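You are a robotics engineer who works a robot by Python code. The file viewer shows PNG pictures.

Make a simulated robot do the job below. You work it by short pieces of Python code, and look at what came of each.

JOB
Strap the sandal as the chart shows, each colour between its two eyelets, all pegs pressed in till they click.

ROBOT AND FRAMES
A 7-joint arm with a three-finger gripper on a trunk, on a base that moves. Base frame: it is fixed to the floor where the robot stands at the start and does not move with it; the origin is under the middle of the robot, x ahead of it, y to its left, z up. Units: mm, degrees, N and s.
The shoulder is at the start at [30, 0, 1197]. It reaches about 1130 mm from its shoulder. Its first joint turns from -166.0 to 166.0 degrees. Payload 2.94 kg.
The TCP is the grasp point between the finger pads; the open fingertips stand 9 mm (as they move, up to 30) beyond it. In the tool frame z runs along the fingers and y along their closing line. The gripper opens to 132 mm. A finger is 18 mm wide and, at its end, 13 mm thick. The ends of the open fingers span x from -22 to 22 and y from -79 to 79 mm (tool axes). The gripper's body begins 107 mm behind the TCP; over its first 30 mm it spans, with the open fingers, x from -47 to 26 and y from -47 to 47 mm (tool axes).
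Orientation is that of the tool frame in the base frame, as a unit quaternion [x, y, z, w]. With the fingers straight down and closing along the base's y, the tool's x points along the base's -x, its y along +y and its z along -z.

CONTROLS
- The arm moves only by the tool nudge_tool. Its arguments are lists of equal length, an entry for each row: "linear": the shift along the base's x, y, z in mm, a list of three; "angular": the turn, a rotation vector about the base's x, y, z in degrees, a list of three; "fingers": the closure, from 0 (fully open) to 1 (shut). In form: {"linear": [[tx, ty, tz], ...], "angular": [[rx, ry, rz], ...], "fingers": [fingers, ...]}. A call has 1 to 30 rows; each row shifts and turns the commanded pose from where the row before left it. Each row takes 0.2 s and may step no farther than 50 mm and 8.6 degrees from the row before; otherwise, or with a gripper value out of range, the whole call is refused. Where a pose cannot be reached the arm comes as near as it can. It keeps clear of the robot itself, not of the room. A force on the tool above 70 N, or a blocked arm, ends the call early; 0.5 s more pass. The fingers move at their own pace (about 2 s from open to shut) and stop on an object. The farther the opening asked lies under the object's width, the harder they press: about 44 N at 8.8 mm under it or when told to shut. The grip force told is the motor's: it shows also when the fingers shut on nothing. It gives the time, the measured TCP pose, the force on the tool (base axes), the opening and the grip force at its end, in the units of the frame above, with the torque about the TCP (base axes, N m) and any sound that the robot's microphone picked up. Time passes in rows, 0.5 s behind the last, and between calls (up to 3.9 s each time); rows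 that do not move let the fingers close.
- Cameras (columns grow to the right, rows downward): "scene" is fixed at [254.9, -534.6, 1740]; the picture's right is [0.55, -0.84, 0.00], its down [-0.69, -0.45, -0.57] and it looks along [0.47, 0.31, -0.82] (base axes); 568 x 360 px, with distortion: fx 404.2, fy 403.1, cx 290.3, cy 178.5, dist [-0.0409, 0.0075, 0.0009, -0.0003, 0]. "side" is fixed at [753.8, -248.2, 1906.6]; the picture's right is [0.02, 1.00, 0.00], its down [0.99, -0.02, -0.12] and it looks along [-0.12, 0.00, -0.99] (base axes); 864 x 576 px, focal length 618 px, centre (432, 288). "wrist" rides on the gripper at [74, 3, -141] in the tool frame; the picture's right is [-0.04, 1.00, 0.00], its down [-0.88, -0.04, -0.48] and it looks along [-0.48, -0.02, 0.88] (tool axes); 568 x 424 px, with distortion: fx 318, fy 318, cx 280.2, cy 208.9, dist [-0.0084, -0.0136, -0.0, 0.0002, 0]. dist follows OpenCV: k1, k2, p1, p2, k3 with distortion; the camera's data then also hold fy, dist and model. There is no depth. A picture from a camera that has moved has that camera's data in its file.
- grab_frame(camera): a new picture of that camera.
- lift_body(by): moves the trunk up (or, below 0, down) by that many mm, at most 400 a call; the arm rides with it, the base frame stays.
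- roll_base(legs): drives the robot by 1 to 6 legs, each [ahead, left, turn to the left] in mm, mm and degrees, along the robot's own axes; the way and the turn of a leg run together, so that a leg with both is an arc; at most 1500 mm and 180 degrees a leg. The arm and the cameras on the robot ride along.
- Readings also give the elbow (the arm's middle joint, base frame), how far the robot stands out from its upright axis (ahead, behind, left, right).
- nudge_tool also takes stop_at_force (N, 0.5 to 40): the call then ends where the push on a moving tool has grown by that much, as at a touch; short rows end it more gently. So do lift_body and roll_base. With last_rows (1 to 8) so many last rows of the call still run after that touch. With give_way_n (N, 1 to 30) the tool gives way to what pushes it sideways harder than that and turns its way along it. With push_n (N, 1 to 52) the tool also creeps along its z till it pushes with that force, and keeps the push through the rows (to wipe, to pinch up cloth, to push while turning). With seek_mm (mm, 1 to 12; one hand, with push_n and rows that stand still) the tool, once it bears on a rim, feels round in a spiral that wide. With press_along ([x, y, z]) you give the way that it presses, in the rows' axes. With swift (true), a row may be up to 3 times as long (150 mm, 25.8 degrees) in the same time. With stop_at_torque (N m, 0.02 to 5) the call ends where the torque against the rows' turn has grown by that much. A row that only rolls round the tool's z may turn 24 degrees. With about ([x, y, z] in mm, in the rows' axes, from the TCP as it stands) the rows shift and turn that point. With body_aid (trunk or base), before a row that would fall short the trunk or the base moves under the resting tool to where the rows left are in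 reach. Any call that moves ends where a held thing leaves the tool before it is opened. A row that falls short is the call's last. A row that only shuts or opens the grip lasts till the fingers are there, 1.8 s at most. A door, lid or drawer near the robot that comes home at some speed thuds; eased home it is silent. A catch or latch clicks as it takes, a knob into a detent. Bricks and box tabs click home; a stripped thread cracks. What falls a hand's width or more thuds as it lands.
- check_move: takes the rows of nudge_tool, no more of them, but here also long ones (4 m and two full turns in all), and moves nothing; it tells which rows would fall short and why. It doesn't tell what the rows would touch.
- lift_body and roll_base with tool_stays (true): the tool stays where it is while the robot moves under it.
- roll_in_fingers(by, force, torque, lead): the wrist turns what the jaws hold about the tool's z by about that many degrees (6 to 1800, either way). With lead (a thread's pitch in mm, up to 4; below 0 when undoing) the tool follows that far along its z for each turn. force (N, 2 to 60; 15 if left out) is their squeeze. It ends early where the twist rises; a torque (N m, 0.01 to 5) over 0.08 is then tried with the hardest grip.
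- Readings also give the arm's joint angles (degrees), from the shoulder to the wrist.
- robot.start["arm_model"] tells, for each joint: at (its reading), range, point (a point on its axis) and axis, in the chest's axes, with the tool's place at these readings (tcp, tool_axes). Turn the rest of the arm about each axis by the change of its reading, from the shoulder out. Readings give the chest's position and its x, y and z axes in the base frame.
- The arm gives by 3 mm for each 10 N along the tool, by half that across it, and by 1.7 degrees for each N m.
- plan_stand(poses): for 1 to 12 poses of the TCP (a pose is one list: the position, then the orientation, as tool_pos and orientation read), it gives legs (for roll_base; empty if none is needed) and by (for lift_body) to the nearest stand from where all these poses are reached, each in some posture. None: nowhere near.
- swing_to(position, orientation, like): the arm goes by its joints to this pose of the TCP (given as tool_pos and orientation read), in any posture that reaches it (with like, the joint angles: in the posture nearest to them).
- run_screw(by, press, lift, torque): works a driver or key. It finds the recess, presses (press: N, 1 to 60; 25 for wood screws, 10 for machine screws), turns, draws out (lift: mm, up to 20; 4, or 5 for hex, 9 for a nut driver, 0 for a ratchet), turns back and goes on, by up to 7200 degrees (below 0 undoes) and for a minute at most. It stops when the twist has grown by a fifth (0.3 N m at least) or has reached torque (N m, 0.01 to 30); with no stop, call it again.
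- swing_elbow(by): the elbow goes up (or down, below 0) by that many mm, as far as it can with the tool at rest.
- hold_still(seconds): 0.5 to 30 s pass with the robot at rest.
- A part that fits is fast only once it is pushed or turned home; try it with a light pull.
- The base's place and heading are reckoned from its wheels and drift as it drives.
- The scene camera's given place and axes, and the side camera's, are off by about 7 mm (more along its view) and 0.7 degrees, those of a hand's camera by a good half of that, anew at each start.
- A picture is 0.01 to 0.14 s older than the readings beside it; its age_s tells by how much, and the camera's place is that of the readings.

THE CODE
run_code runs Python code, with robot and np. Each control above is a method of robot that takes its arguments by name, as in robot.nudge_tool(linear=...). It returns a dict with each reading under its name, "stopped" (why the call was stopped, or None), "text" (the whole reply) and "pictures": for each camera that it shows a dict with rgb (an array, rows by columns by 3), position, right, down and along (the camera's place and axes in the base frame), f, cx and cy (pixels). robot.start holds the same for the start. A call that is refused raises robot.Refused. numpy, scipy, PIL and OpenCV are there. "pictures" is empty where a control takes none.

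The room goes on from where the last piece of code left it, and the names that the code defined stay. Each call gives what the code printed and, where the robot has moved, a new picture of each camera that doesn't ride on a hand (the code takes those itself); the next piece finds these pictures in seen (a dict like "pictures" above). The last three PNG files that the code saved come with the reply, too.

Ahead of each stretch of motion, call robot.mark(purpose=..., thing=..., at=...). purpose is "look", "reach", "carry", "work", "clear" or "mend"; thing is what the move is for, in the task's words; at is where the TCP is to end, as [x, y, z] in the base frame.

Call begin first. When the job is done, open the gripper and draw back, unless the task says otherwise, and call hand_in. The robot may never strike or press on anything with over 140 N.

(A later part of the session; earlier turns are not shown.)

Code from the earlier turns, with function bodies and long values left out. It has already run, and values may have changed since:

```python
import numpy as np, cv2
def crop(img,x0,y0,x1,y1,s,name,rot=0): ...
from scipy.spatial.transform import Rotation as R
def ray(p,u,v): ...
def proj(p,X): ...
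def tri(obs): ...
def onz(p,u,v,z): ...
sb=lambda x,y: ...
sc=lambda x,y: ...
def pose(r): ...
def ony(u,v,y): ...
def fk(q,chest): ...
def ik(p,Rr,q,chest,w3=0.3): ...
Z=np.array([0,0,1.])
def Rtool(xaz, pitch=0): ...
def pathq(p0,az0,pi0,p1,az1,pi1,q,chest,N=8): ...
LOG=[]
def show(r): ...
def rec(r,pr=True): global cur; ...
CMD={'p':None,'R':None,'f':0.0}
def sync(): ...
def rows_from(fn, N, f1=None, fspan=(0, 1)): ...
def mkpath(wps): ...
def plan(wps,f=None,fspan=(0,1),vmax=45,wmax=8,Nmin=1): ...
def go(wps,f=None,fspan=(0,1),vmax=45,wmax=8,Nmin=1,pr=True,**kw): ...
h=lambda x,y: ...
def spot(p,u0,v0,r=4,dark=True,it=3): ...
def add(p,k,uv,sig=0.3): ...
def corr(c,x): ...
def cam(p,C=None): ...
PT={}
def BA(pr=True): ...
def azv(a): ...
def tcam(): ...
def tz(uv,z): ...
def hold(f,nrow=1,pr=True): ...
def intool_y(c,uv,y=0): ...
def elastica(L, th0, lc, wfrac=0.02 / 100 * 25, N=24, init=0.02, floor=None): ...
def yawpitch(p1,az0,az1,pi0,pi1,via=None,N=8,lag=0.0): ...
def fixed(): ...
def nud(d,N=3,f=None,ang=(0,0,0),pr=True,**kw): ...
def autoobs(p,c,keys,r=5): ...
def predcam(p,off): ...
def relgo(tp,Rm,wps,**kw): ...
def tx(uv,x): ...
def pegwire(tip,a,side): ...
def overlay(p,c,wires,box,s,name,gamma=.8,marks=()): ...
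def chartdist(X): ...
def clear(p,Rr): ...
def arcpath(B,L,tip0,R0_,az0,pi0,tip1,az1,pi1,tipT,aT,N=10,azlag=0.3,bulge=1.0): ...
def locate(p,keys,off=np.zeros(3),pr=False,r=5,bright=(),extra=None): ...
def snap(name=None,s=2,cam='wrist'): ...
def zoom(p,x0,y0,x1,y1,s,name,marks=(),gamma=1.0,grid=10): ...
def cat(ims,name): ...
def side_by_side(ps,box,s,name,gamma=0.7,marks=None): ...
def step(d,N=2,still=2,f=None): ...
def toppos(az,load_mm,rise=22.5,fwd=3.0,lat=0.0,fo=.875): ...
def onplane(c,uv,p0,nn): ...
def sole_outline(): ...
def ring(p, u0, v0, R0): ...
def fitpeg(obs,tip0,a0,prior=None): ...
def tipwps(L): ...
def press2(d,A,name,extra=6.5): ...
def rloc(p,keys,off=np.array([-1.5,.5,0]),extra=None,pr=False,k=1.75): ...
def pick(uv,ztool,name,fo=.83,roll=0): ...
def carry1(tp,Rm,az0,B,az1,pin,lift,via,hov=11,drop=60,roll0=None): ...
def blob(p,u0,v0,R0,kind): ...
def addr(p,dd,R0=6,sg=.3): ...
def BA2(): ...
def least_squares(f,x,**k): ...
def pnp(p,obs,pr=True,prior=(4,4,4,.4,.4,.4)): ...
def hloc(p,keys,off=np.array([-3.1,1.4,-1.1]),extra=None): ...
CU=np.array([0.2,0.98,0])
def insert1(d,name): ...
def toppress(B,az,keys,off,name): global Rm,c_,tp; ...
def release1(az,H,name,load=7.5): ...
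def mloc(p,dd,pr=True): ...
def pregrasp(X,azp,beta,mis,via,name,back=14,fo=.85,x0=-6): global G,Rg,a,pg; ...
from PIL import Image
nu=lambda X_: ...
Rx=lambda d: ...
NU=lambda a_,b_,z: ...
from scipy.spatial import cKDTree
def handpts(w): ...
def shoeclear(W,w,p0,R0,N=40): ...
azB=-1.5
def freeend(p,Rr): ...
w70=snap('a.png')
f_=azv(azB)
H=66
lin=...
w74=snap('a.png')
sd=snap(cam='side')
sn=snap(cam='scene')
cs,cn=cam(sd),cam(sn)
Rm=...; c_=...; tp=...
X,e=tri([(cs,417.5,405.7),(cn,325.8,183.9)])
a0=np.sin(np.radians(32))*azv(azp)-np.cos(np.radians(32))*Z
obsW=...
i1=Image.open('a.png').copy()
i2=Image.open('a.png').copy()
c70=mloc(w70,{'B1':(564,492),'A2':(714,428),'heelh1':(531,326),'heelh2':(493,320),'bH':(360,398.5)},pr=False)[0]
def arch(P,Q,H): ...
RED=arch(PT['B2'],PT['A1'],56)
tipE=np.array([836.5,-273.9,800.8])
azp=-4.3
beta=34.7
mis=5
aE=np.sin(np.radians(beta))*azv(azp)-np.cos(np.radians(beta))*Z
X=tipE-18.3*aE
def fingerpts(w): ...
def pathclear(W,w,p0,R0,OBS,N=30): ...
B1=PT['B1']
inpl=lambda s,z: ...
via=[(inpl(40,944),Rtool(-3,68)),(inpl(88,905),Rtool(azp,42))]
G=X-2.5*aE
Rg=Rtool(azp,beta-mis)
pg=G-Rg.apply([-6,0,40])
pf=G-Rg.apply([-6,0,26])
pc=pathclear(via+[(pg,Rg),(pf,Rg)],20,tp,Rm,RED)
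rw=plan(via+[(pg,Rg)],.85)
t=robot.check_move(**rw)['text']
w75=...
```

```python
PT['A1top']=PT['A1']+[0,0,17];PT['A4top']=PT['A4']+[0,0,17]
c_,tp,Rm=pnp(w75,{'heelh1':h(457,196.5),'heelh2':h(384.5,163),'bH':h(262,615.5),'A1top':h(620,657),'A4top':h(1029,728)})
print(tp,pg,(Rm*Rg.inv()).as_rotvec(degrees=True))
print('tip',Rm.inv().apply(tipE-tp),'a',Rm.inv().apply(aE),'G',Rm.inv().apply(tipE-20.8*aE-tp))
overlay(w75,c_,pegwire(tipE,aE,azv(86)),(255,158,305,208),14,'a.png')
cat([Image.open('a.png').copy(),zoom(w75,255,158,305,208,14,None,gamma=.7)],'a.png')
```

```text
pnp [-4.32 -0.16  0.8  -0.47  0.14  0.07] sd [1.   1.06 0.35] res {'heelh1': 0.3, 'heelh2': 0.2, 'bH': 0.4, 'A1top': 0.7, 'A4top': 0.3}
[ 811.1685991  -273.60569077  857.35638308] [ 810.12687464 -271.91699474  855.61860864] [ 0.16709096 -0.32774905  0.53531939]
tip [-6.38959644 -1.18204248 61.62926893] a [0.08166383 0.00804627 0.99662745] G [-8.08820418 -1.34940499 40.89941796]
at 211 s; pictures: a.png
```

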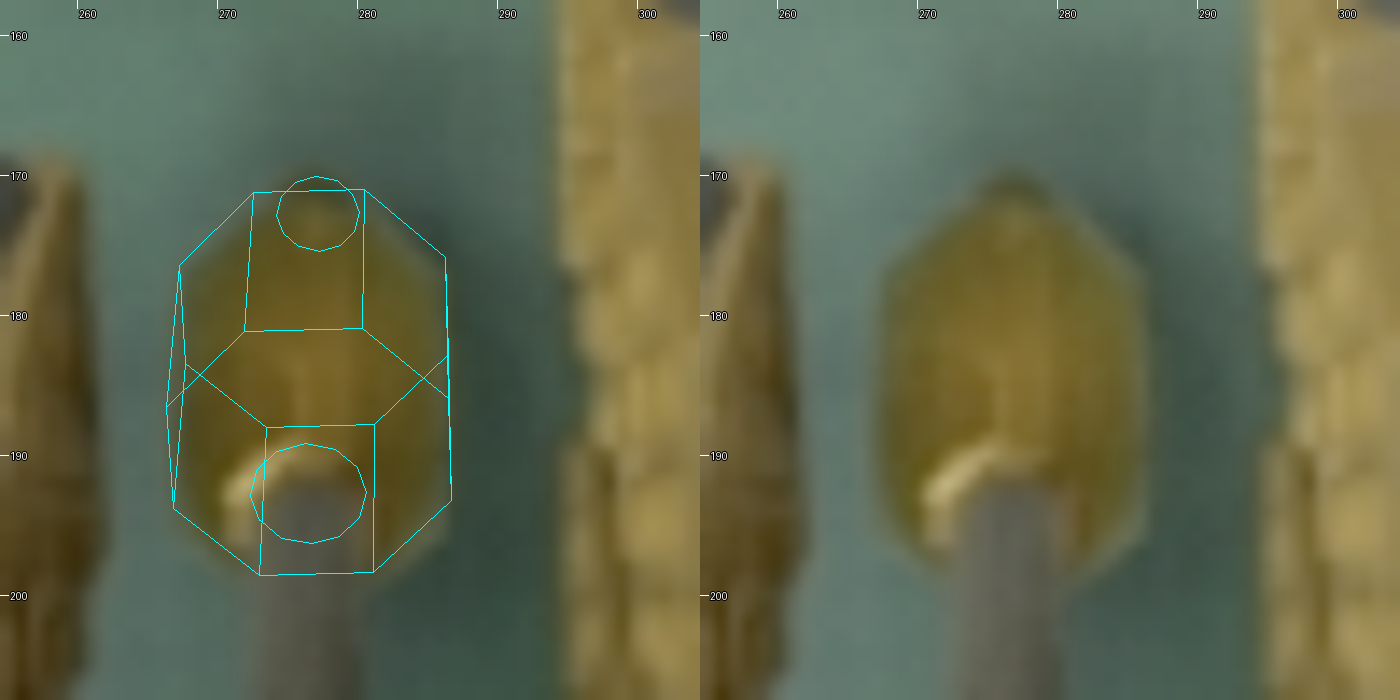

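```python
dT=np.array([-2.9,-1.2,14.8]);d=Rm.apply(dT);pf=tp+d
tips=pf+Rm.apply([[x,y,30] for x,y in((9,-23),(-9,-23),(22,10),(22,23),(-22,10),(-22,23))])
print(tips[:,2].round(),cKDTree(fingerpts(19)).query(Rm.inv().apply(RED-pf))[0].min()-2.5)
robot.mark(purpose='reach',thing='white cord, second peg',at=pf.tolist())
lin=[(d*k).tolist() for k in(.4,.4,.2)]+[[0,0,0]]*2
r=rec(robot.nudge_tool(linear=lin,angular=[[0,0,0]]*5,fingers=[.85,.85,.85,1,1],stop_at_force=6));CMD['f']=1
w76=snap()
tipT=np.array([-3.5,0,46.7])
overlay(w76,tcam(),pegwire(tipT,[.13,0,1],[0,1,0]),(255,160,305,215),14,'a.png')
cat([Image.open('a.png').copy(),zoom(w76,255,160,305,215,14,None,gamma=.7)],'a.png')
```

```text
[822. 813. 828. 828. 806. 806.] 5.713701116737118
{'t': 213.4, 'stopped': None, 'tool_pos': [818.8, -272.2, 843.1], 'orientation': [0.965, -0.034, 0.26, 0.001], 'wrist_force': [0.3, 0.7, -0.3], 'moment': [-0.02, -0.02, -0.01], 'opening': 12.6, 'gripper_force': 44.2, 'joint angles': [54.9, 49.0, 3.0, 105.9, 84.7, 23.6, 49.0]}
   mean force [-0.03, -0.03, 0.29]
   joints allow a turn about the tool's z of [120.0, -270.0]
at 213 s; pictures: scene, side, a.png
```

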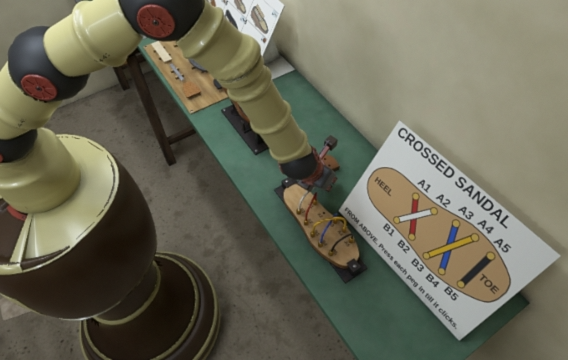

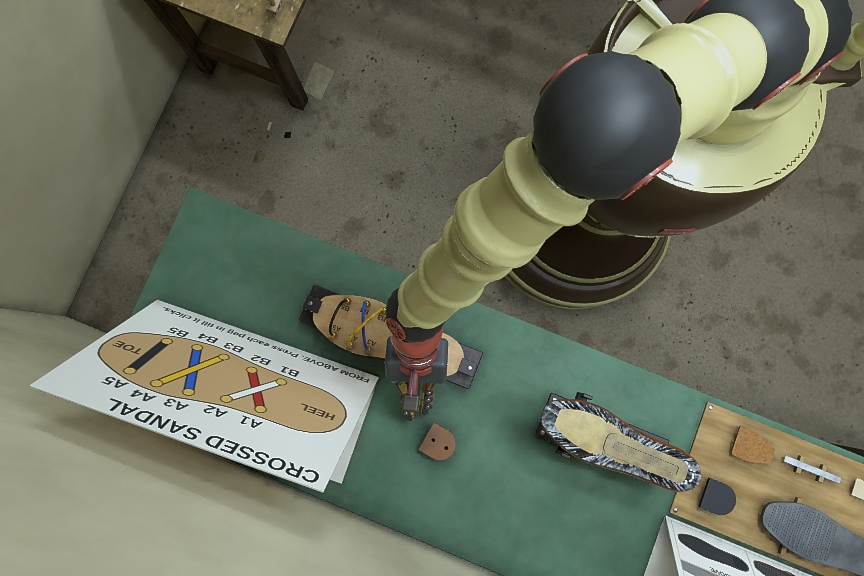

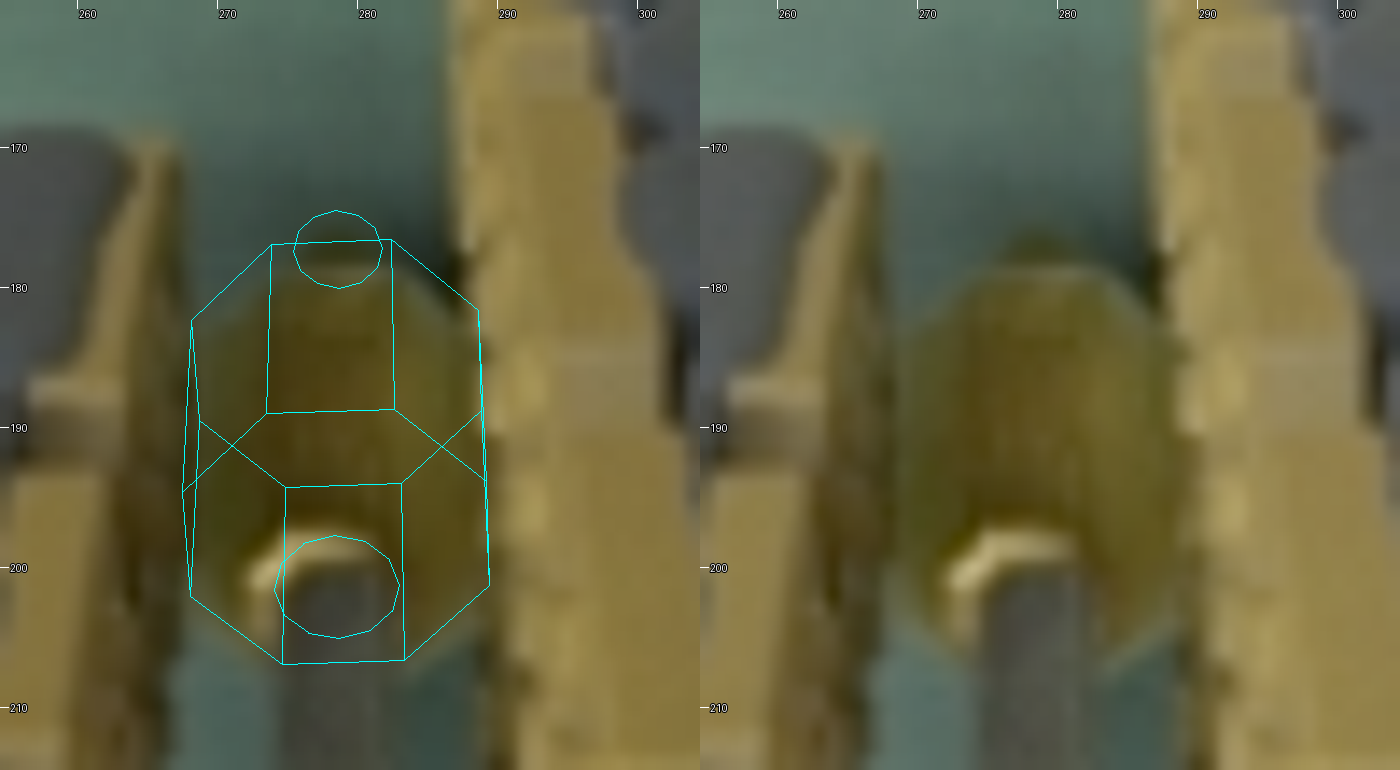

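```python
tipT=np.array([-4.4,0.1,46.7]);aT=np.array([.125,0,1.]);aT/=np.linalg.norm(aT);tp=pf
NS=18
def rodfk(w,base,L):
    Rs=R.from_rotvec(w.reshape(-1,3)).as_matrix();M=np.eye(3);p=base.copy();P=[p.copy()];ds=L/(len(Rs)-1)
    for i,Ri in enumerate(Rs):
        M=M@Ri
        if i<len(Rs)-1: p=p+M[:,2]*ds;P.append(p.copy())
    return np.array(P),M
def rodsolve(w0,base,L,pe,Me,gj=.75):
    wt=np.tile([1,1,np.sqrt(gj)],NS+1).astype(float);wt[:3]*=1.414;wt[-3:]*=1.414
    def f(w):
        P,M=rodfk(w,base,L);return np.r_[w*wt,(P[-1]-pe)*1.,30*R.from_matrix(M.T@Me).as_rotvec()]
    s=least_squares(f,w0,max_nfev=25);return s.x,rodfk(s.x,base,L)[0]
base=PT['B1']+[0,0,17];LW=173
# start: planar, untwisted
ax=azv(-4.3+90);a_w=Rm.apply(aT);th=np.arccos(a_w[2]);w0=np.tile(ax*th/(NS+1),NS+1);Me0=R.from_rotvec(ax*th).as_matrix();Mrel=Rm.inv().as_matrix()@Me0
BLUE=arch(PT['B4'],PT['A3'],44);YEL=arch(PT['B3'],PT['A4'],56)
def pegpts(k): return np.array([PT[k]+6.3*azv(t)+[0,0,z] for t in range(0,360,30) for z in(2,8,14)])
OBS=np.vstack([RED,BLUE,YEL]+[pegpts(k)*1 for k in('A1','A3')])
azE=-31
L=[((820,-277,833),-6,22),((797,-287,866),-11,9),((773,-304,880),-20,-2),((748,-315,870),-28,-7),(PT['A2']+[2,0,18],azE,-7),(PT['A2']+[0,0,11],azE,-7)]
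W=tipwps(L);CMD['p']=tp.copy();CMD['R']=Rm
rw=plan(W,1,vmax=22,wmax=4.5);print(len(rw['linear']),robot.check_move(**rw)['text']);print([tuple(map(float,clear(*w_))) for w_ in W])
p=tp.copy();Rr=Rm;w=w0;FT=cKDTree(fingerpts(12.5));rods=[]
from scipy.interpolate import interp1d
for l,a_ in [([0,0,0],[0,0,0])]+list(zip(rw['linear'],rw['angular']))+[([0,0,-22],[0,0,0])]:
    p=p+l;Rr=R.from_rotvec(np.radians(a_))*Rr
    w,P=rodsolve(w,base,LW,p+Rr.apply(tipT-28*aT),Rr.as_matrix()@Mrel);Pf=interp1d(np.arange(NS+1),P,axis=0)(np.linspace(0,NS,120));rods.append(Pf)
    D=np.linalg.norm(Pf[:,None]-RED[None],axis=2);D2=np.linalg.norm(Pf[:,None,:2]-RED[None,:,:2],axis=2);i,j=np.unravel_index(D2.argmin(),D2.shape)
    print((p+Rr.apply(tipT)).round(),'apex',P[:,2].max().round(),'to red',(D.min()-5).round(1),'cross' if D2.min()<1.5 else '',(Pf[i,2]-RED[j,2]).round() if D2.min()<1.5 else '','fingers',(FT.query(Rr.inv().apply(OBS-p))[0].min()-2.5).round(1))
print('open 18:',(cKDTree(fingerpts(18)).query(Rr.inv().apply(OBS-p))[0].min()-2.5).round(1))
```

```text
15 every row is in reach
[(53.0, 842.0), (45.0, 880.0), (41.0, 896.0), (52.0, 883.0), (51.0, 863.0), (49.0, 856.0)]
[ 836. -274.  800.] apex 890.0 to red 13.0   fingers 5.7
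[ 832. -274.  809.] apex 895.0 to red 13.7   fingers 18.3
[ 827. -275.  820.] apex 903.0 to red 14.8   fingers 26.4
[ 821. -277.  831.] apex 910.0 to red 16.1   fingers 30.3
[ 815. -279.  842.] apex 916.0 to red 17.4   fingers 32.4
[ 809. -281.  852.] apex 923.0 to red 18.6   fingers 33.0
[ 802. -284.  861.] apex 929.0 to red 19.3   fingers 31.4
[ 795. -288.  868.] apex 933.0 to red 19.7   fingers 27.8
[ 789. -293.  873.] apex 937.0 to red 19.9   fingers 25.2
[ 782. -298.  878.] apex 941.0 to red 19.8 cross 59.0 fingers 24.0
[ 774. -303.  880.] apex 943.0 to red 20.0 cross 48.0 fingers 23.2
[ 765. -308.  879.] apex 943.0 to red 20.6 cross 42.0 fingers 22.2
[ 756. -313.  874.] apex 942.0 to red 21.6 cross 38.0 fingers 20.1
[ 746. -316.  868.] apex 939.0 to red 22.6 cross 35.0 fingers 14.5
[ 738. -318.  854.] apex 933.0 to red 22.0 cross 29.0 fingers 13.6
[ 734. -318.  843.] apex 928.0 to red 18.5 cross 24.0 fingers 10.7
[ 734. -318.  821.] apex 918.0 to red 7.8 cross 13.0 fingers 7.4
open 18: 4.6
at 213 s; pictures: scene, side
```

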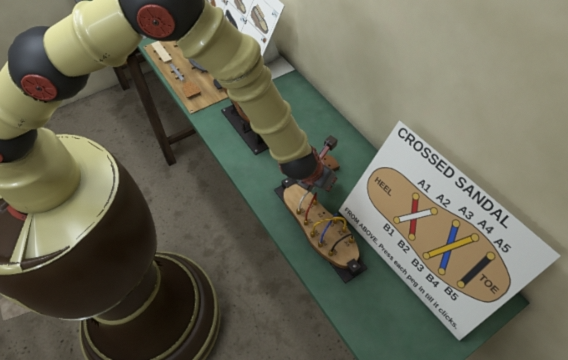

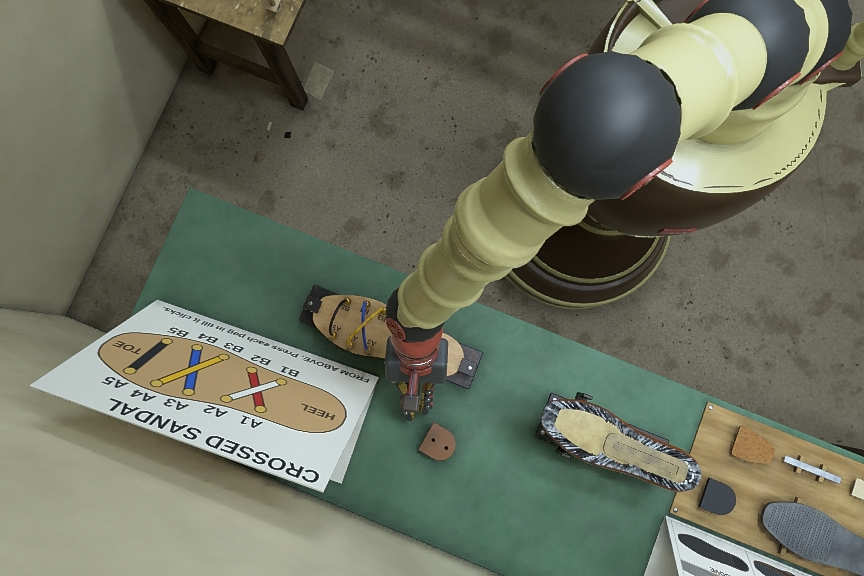

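```python
L=[((820,-277,830),-6,22),((797,-287,859),-11,9),((773,-304,871),-20,-2),((748,-315,865),-28,-7),(PT['A2']+[2,0,18],azE,-7),(PT['A2']+[0,0,11],azE,-7)]
W=tipwps(L)
robot.mark(purpose='carry',thing='white cord, second peg over the red strap to A2',at=W[-1][0].tolist())
r=relgo(tp,Rm,W,f=1,vmax=24,wmax=5)
w77=snap('a.png')
```

```text
{'t': 216.5, 'stopped': None, 'tool_pos': [745.0, -322.2, 886.7], 'orientation': [0.961, -0.269, -0.059, -0.015], 'wrist_force': [1.0, 0.6, -0.7], 'moment': [-0.02, -0.01, -0.01], 'opening': 12.6, 'gripper_force': 43.9, 'joint angles': [52.2, 55.3, -9.2, 93.7, -3.7, 46.4, 161.8]}
   joints allow a turn about the tool's z of [10.0, -330.0]
  rows 13 err [ 2.2  1.  -1.7] [-0.15  0.07 -0.27]
at 216 s; pictures: scene, side, a.png
```

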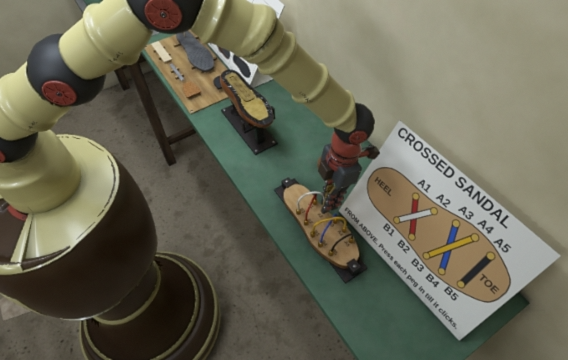

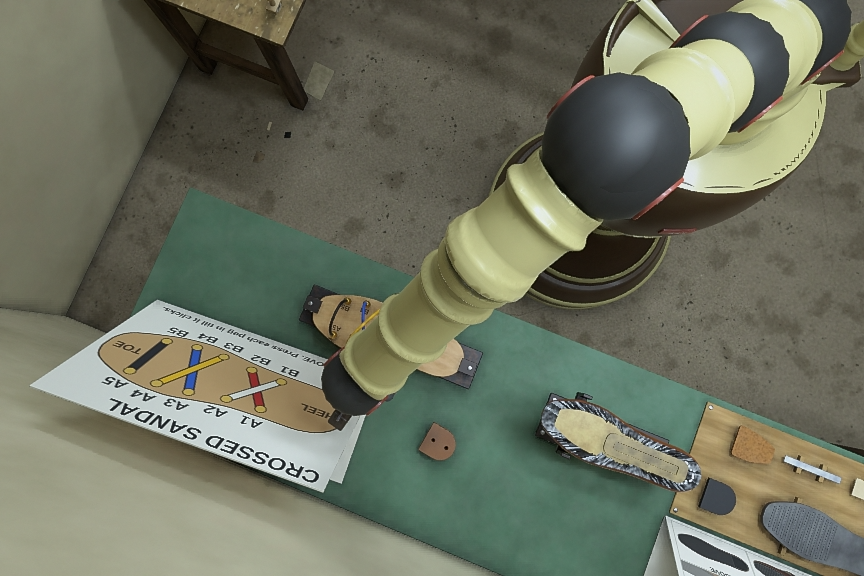

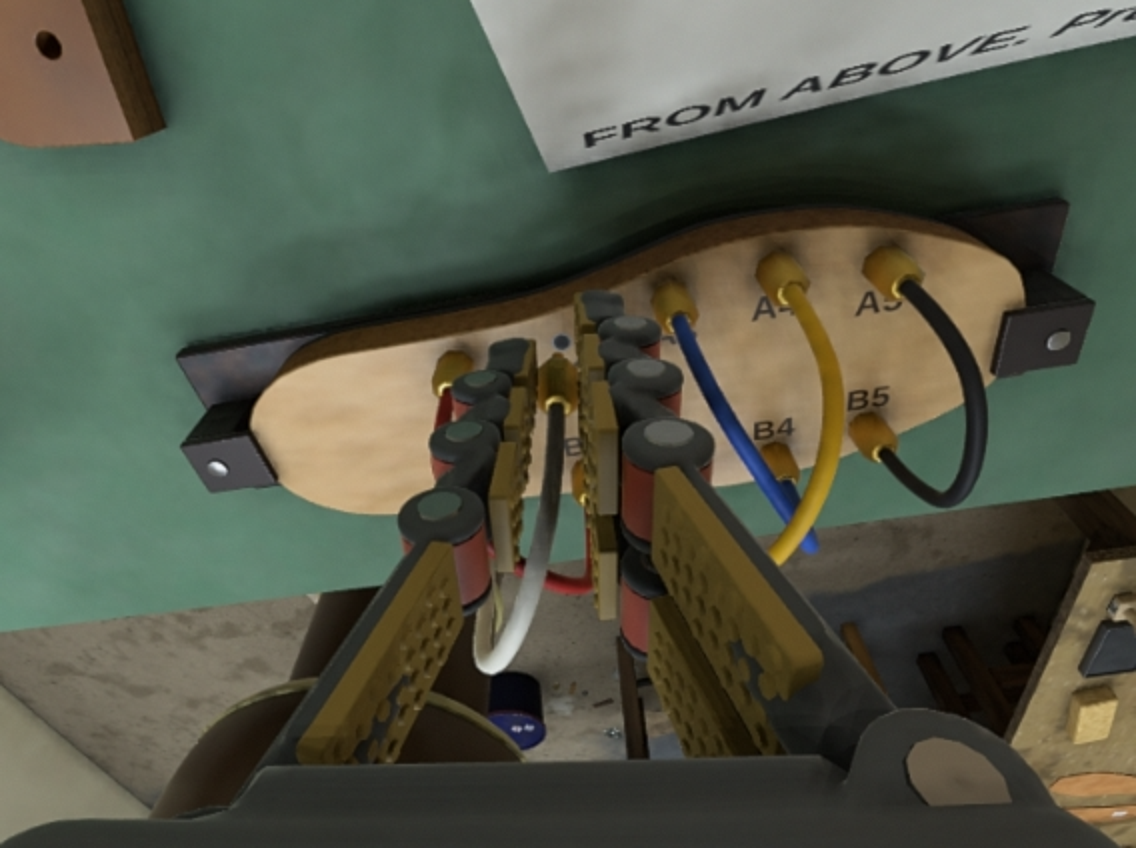

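```python
c_,tp,Rm=rloc(w77,['A2'],off=np.array([-2.5,0,1]),extra={'bH':np.array(h(217,467.5)),'bT':np.array(h(1058,340)),'heelh1':np.array(h(48.5,45))},pr=True)
tipW=tp+Rm.apply(tipT);d=PT['A2']-tipW;print('d',d,'axis',Rm.apply(aT),'A2 in tool',Rm.inv().apply(PT['A2']-tp),tp,W[-1][0])
overlay(w77,tcam(),pegwire(tipT,aT,[0,1,0]),(255,160,305,215),13,'a.png',marks=proj(c_,[PT['A2']]))
cat([Image.open('a.png').copy(),zoom(w77,255,160,305,215,13,None,gamma=.7)],'a.png')
```

```text
pnp [-2.52 -1.87 -0.3   0.03 -0.05  0.05] sd [0.88 0.8  0.5 ] res {'A2': 0.1, 'bH': 0.2, 'bT': 0.3, 'heelh1': 0.4}
  rloc res {'A2': 0.1} off [-2.5 -1.9 -0.3]
d [ -0.81940319  -0.57283446 -10.30452051] axis [ 0.00015574 -0.00476313 -0.99998864] A2 in tool [-3.55023136  0.97278079 56.98099464] [ 743.70186002 -322.52872233  887.71575229] [ 742.81573452 -323.24821361  888.40783783]
at 216 s; pictures: a.png
```

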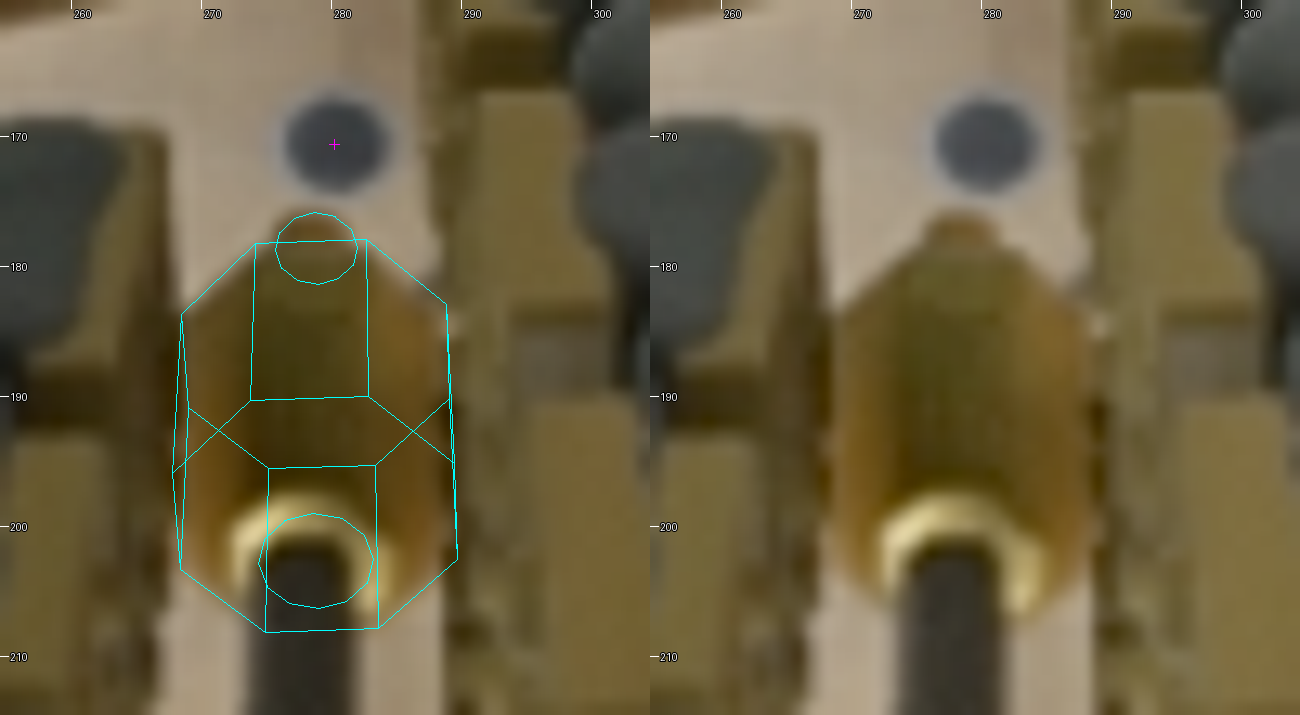

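```python
d=np.array([-0.9,-0.7,-10.4])
r=press2(d,'A2','white cord, press peg into A2')
w78=snap('a.png')
```

```text
{'t': 218.4, 'stopped': None, 'tool_pos': [743.9, -324.3, 866.6], 'orientation': [0.961, -0.269, -0.059, -0.018], 'wrist_force': [-1.3, 2.9, 14.2], 'moment': [0.16, 0.19, -0.03], 'opening': 12.6, 'gripper_force': 44.0, 'joint angles': [52.5, 57.5, -8.5, 92.0, -3.3, 45.5, 161.2]}
   joints allow a turn about the tool's z of [10.0, -330.0]
   heard snap
at 218 s; pictures: scene, side, a.png
```

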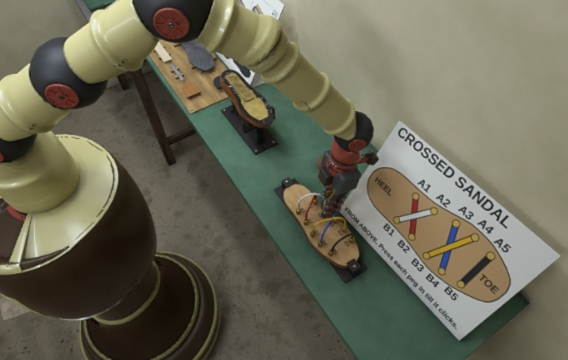

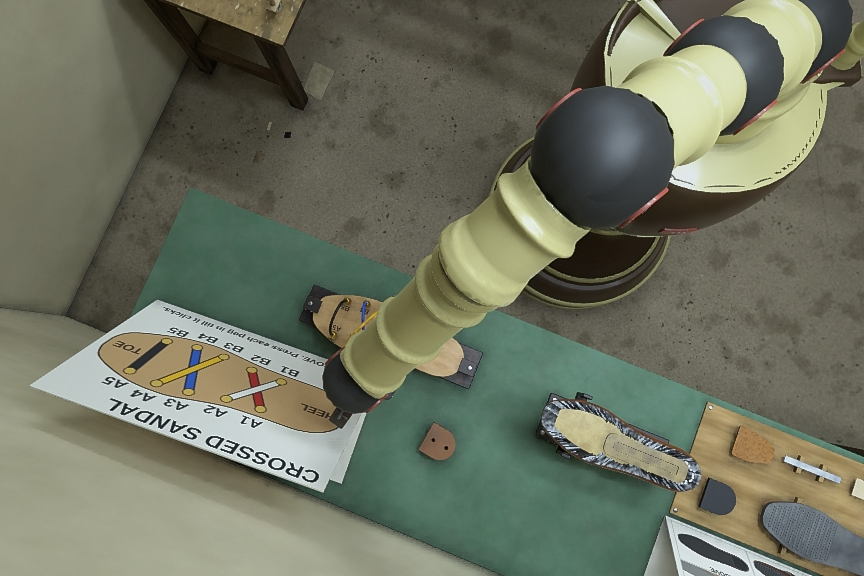

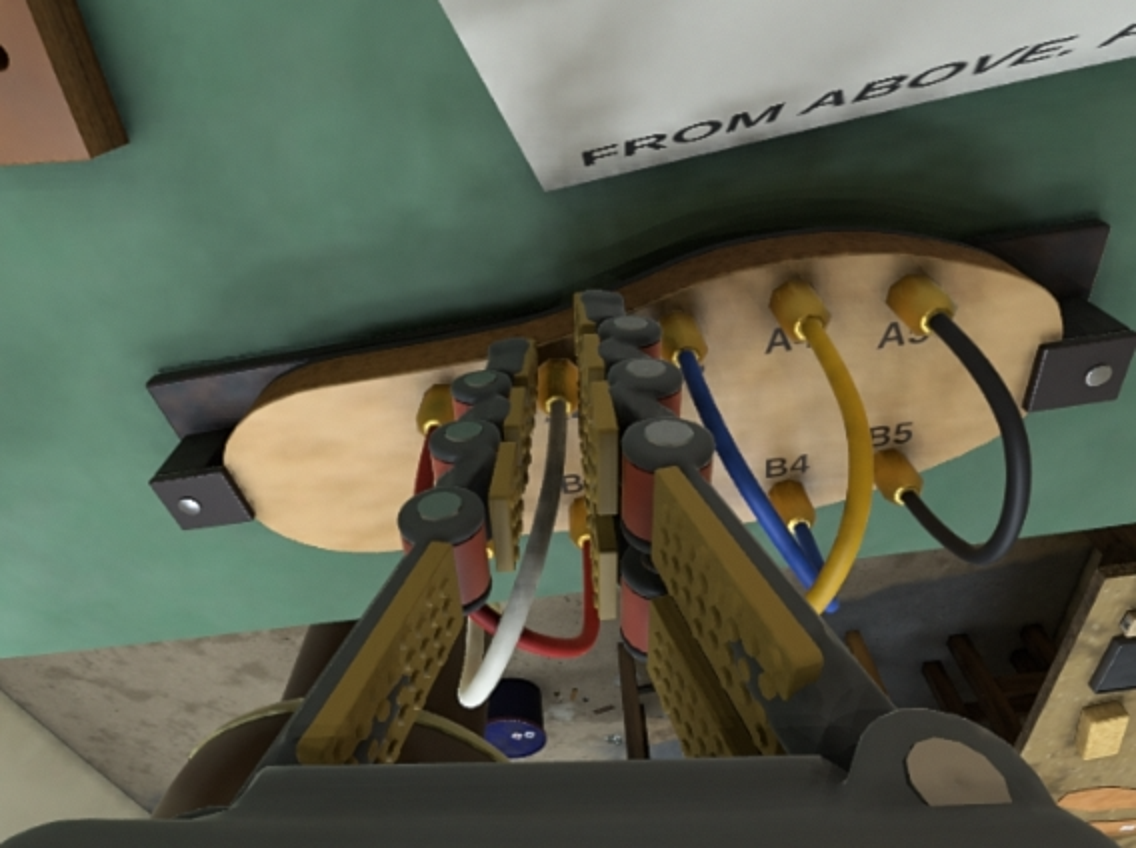

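```python
p0=tp+d+[0,0,-11.7];f_=azv(azE)
p1=p0+9*f_+[0,0,92];pe=np.array([765,-165,1060.])
robot.mark(purpose='clear',thing='white cord at A2, sandal',at=pe.tolist())
lin=[[0,0,6],[0,0,0],(1.2*f_+[0,0,10]).tolist(),(2.6*f_+[0,0,22]).tolist(),(2.8*f_+[0,0,30]).tolist(),(2.4*f_+[0,0,30]).tolist()]
r=rec(robot.nudge_tool(linear=lin,angular=[[0,0,0]]*6,fingers=[1,.865,.865,.865,.865,.865]));CMD['f']=.865
w79=snap('a.png')
if not r['stopped'] and r.get('heard') is None:
    W=[(p1+[0,25,45],Rtool(-26,-4)),(pe,Rtool(-12,0))]
    print([clear(*w_) for w_ in W])
    r=relgo(p1,Rm,W,f=0,fspan=(.15,1),vmax=30)
    w80=snap('b.png');sd=snap(cam='side');sn=snap(cam='scene')
    cat([zoom(sd,295,275,490,400,6,None,gamma=.85,grid=50),zoom(sn,272,172,372,287,6,None,gamma=.8,grid=50)],'c.png')
```

```text
{'t': 220.7, 'stopped': None, 'tool_pos': [752.6, -326.8, 958.7], 'orientation': [0.961, -0.269, -0.059, -0.016], 'wrist_force': [0.1, -0.2, -0.9], 'moment': [0.01, 0.0, -0.04], 'opening': 18.1, 'gripper_force': 0.0, 'joint angles': [52.1, 50.6, -10.0, 92.2, -3.0, 53.5, 161.1]}
   joints allow a turn about the tool's z of [10.0, -330.0]
[(np.float64(104.0), np.float64(971.0)), (np.float64(212.0), np.float64(1030.0))]
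{'t': 223.1, 'stopped': None, 'tool_pos': [767.4, -163.8, 1060.1], 'orientation': [0.994, -0.107, -0.002, -0.004], 'wrist_force': [-0.4, 0.7, 0.6], 'moment': [0.01, 0.04, -0.01], 'opening': 131.4, 'gripper_force': 0.1, 'joint angles': [41.6, 27.5, -7.3, 114.0, 0.5, 46.0, 150.4]}
   joints allow a turn about the tool's z of [20.0, -320.0]
  rows 9 err [2.4 1.2 0.1] [ 0.48  0.18 -0.29]
at 223 s; pictures: scene, side, a.png, b.png, c.png
```

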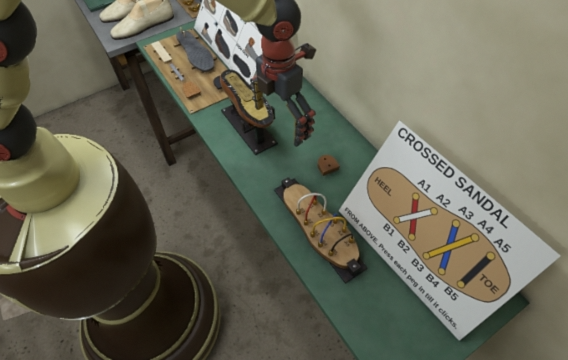

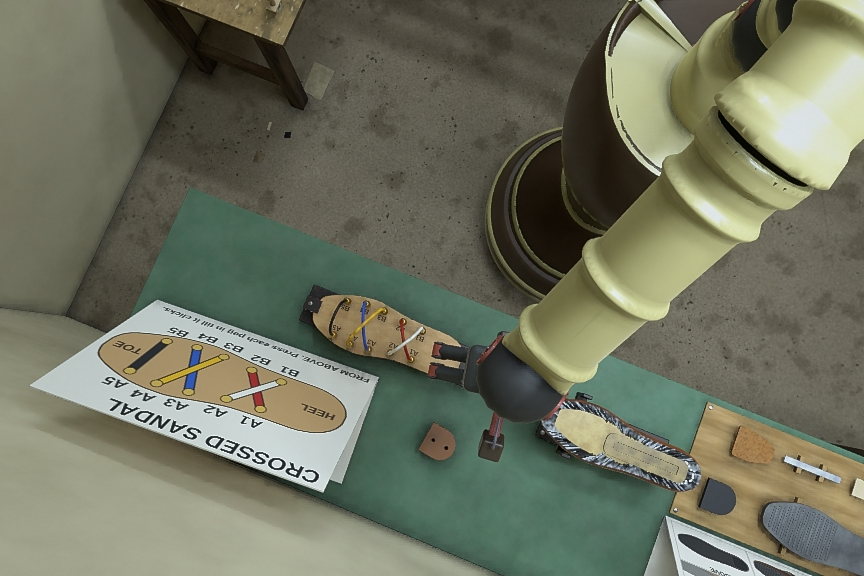

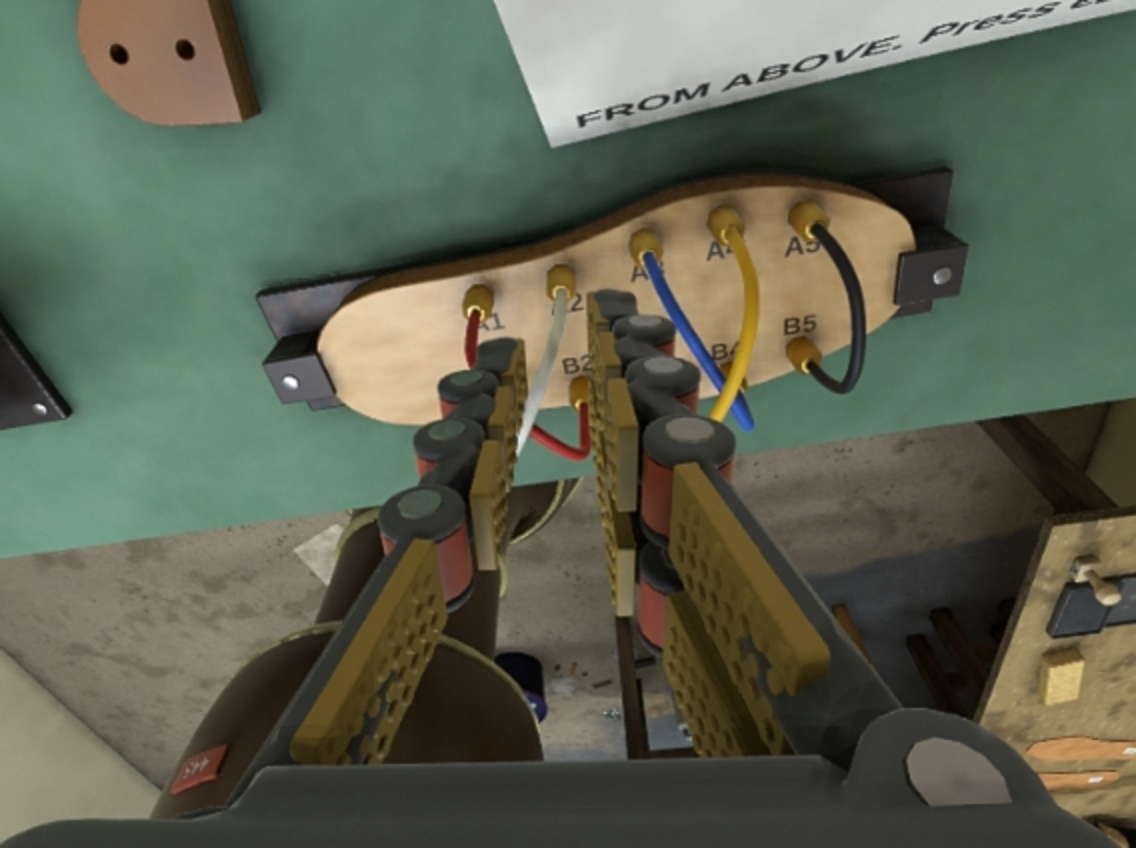

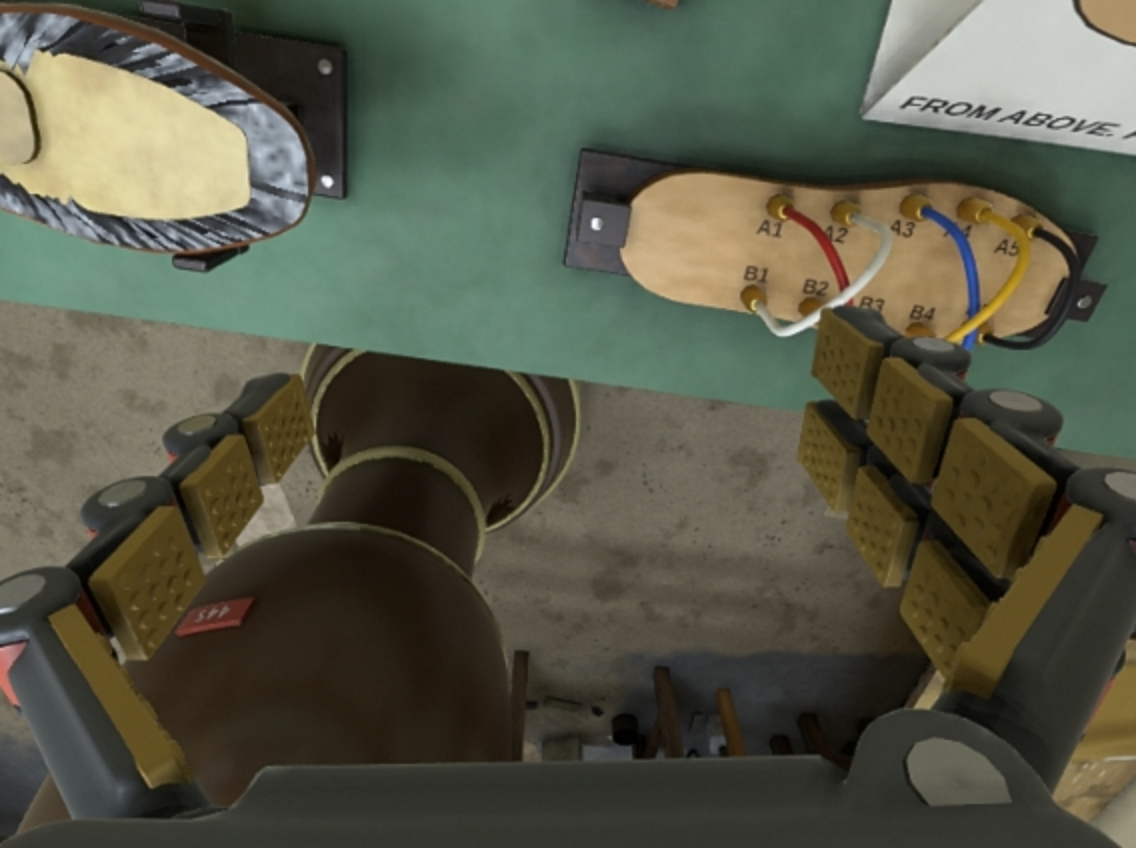

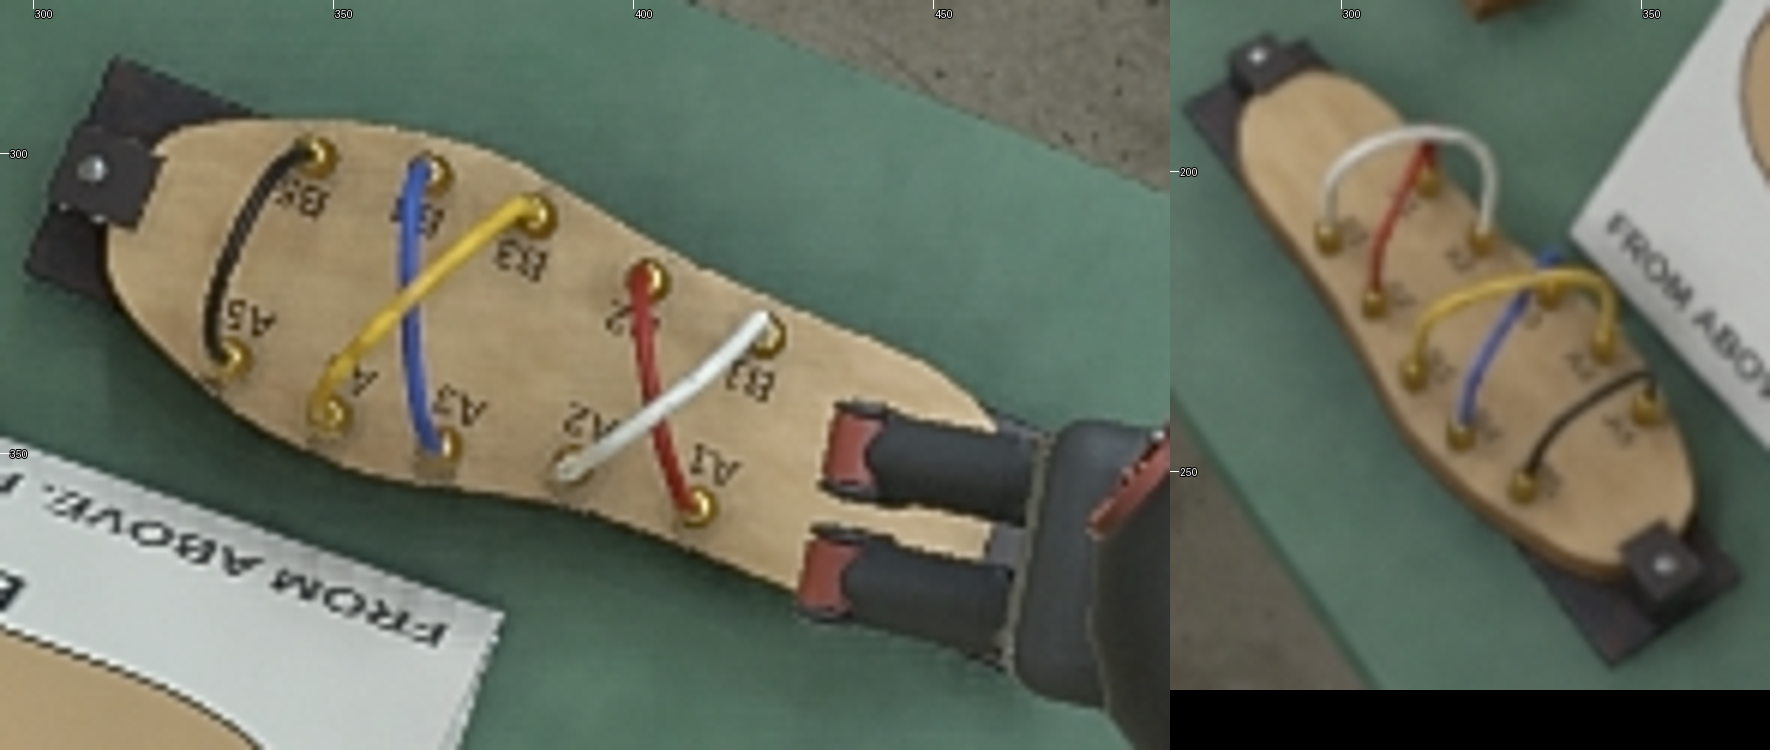

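```python
print([(l['t'],l['heard']) for l in LOG if l.get('heard')])
c_,tp,Rm=pnp(w79,{'heelh1':h(184.5,49),'heelh2':h(119,54),'bH':h(290,381.5),'bT':h(941.5,276)})
overlay(w79,c_,sum([pegwire(PT[k]-[0,0,11],[0,0,-1],[0,1,0]) for k in('A1','A2','A3','A4','A5','B2','B5')],[]),(220,85,440,215),7,'a.png')
ch=Image.fromarray(sd['rgb'][295:500,25:385]).rotate(200,Image.BICUBIC,expand=True);ch.resize((ch.width*3,ch.height*3),Image.BICUBIC).save('b.png')
```

```text
[(66.2, 'snap'), (68.4, 'pop'), (71.5, 'snap'), (93.8, 'snap'), (105.4, 'snap'), (113.7, 'pop'), (115.1, 'snap'), (141.0, 'snap'), (152.5, 'snap'), (174.4, 'snap'), (186.6, 'snap'), (206.7, 'snap'), (218.4, 'snap')]
pnp [-2.57  0.99  1.97  0.03  0.1   0.13] sd [1.77 1.67 0.74] res {'heelh1': 0.3, 'heelh2': 0.3, 'bH': 0.2, 'bT': 0.1}
at 223 s; pictures: a.png, b.png
```

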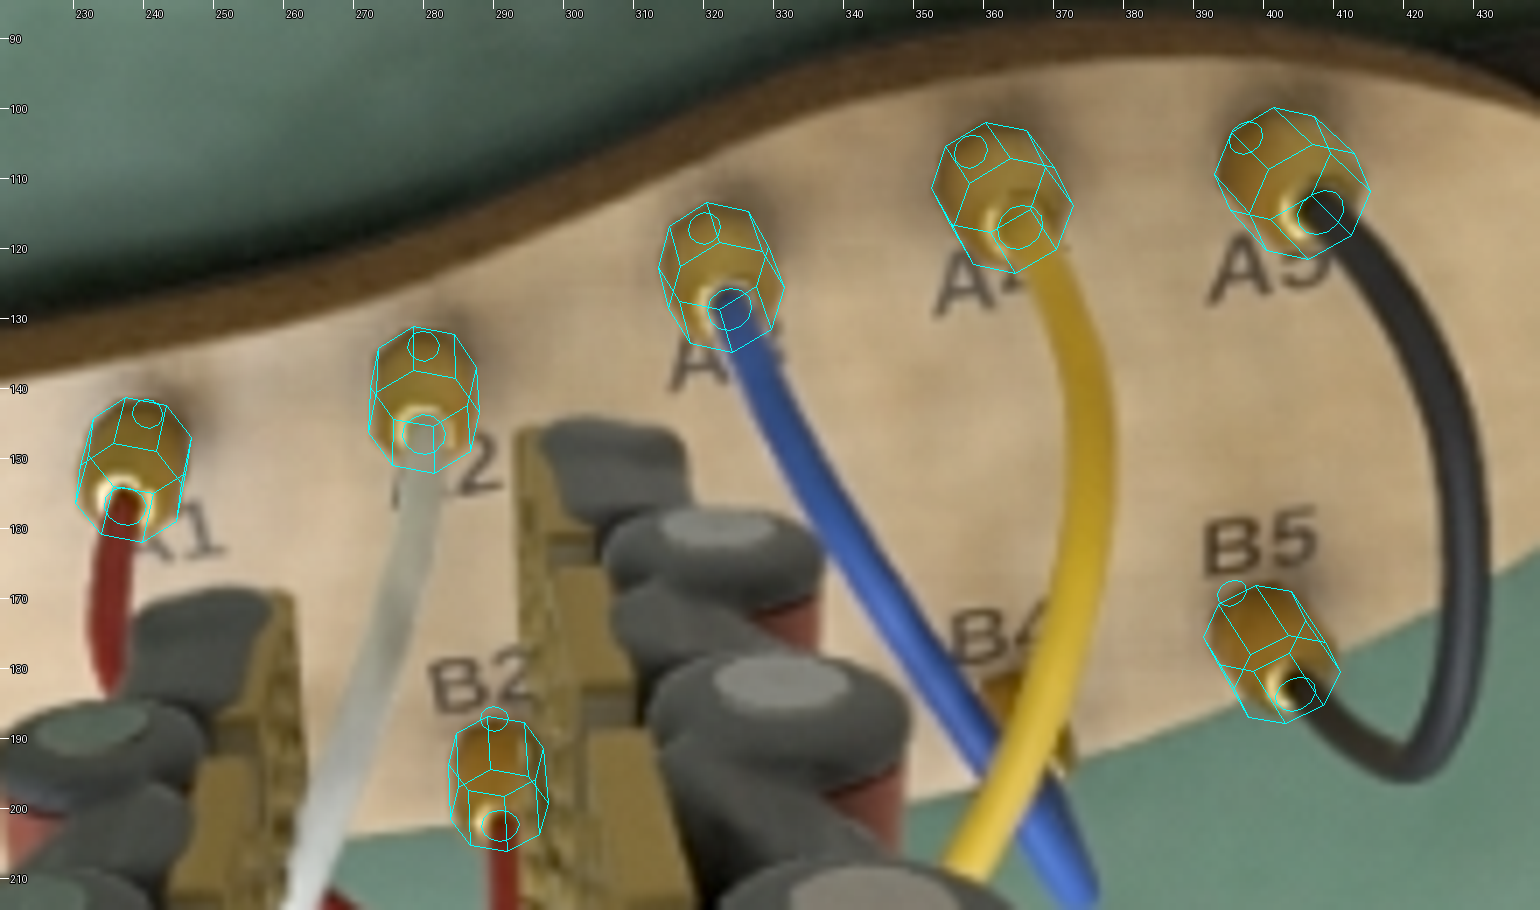

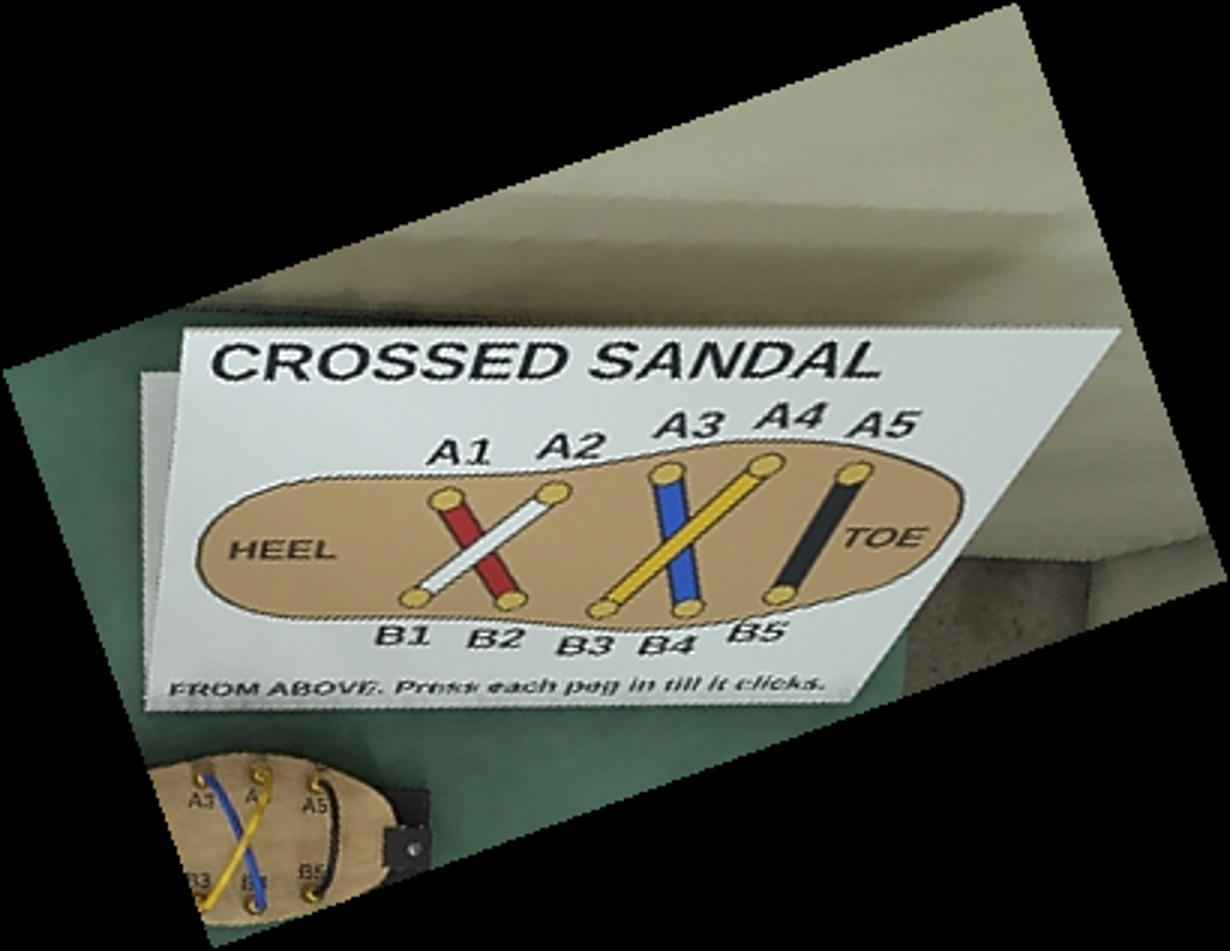

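Request:
hand_in()

```text
Handed in.
```

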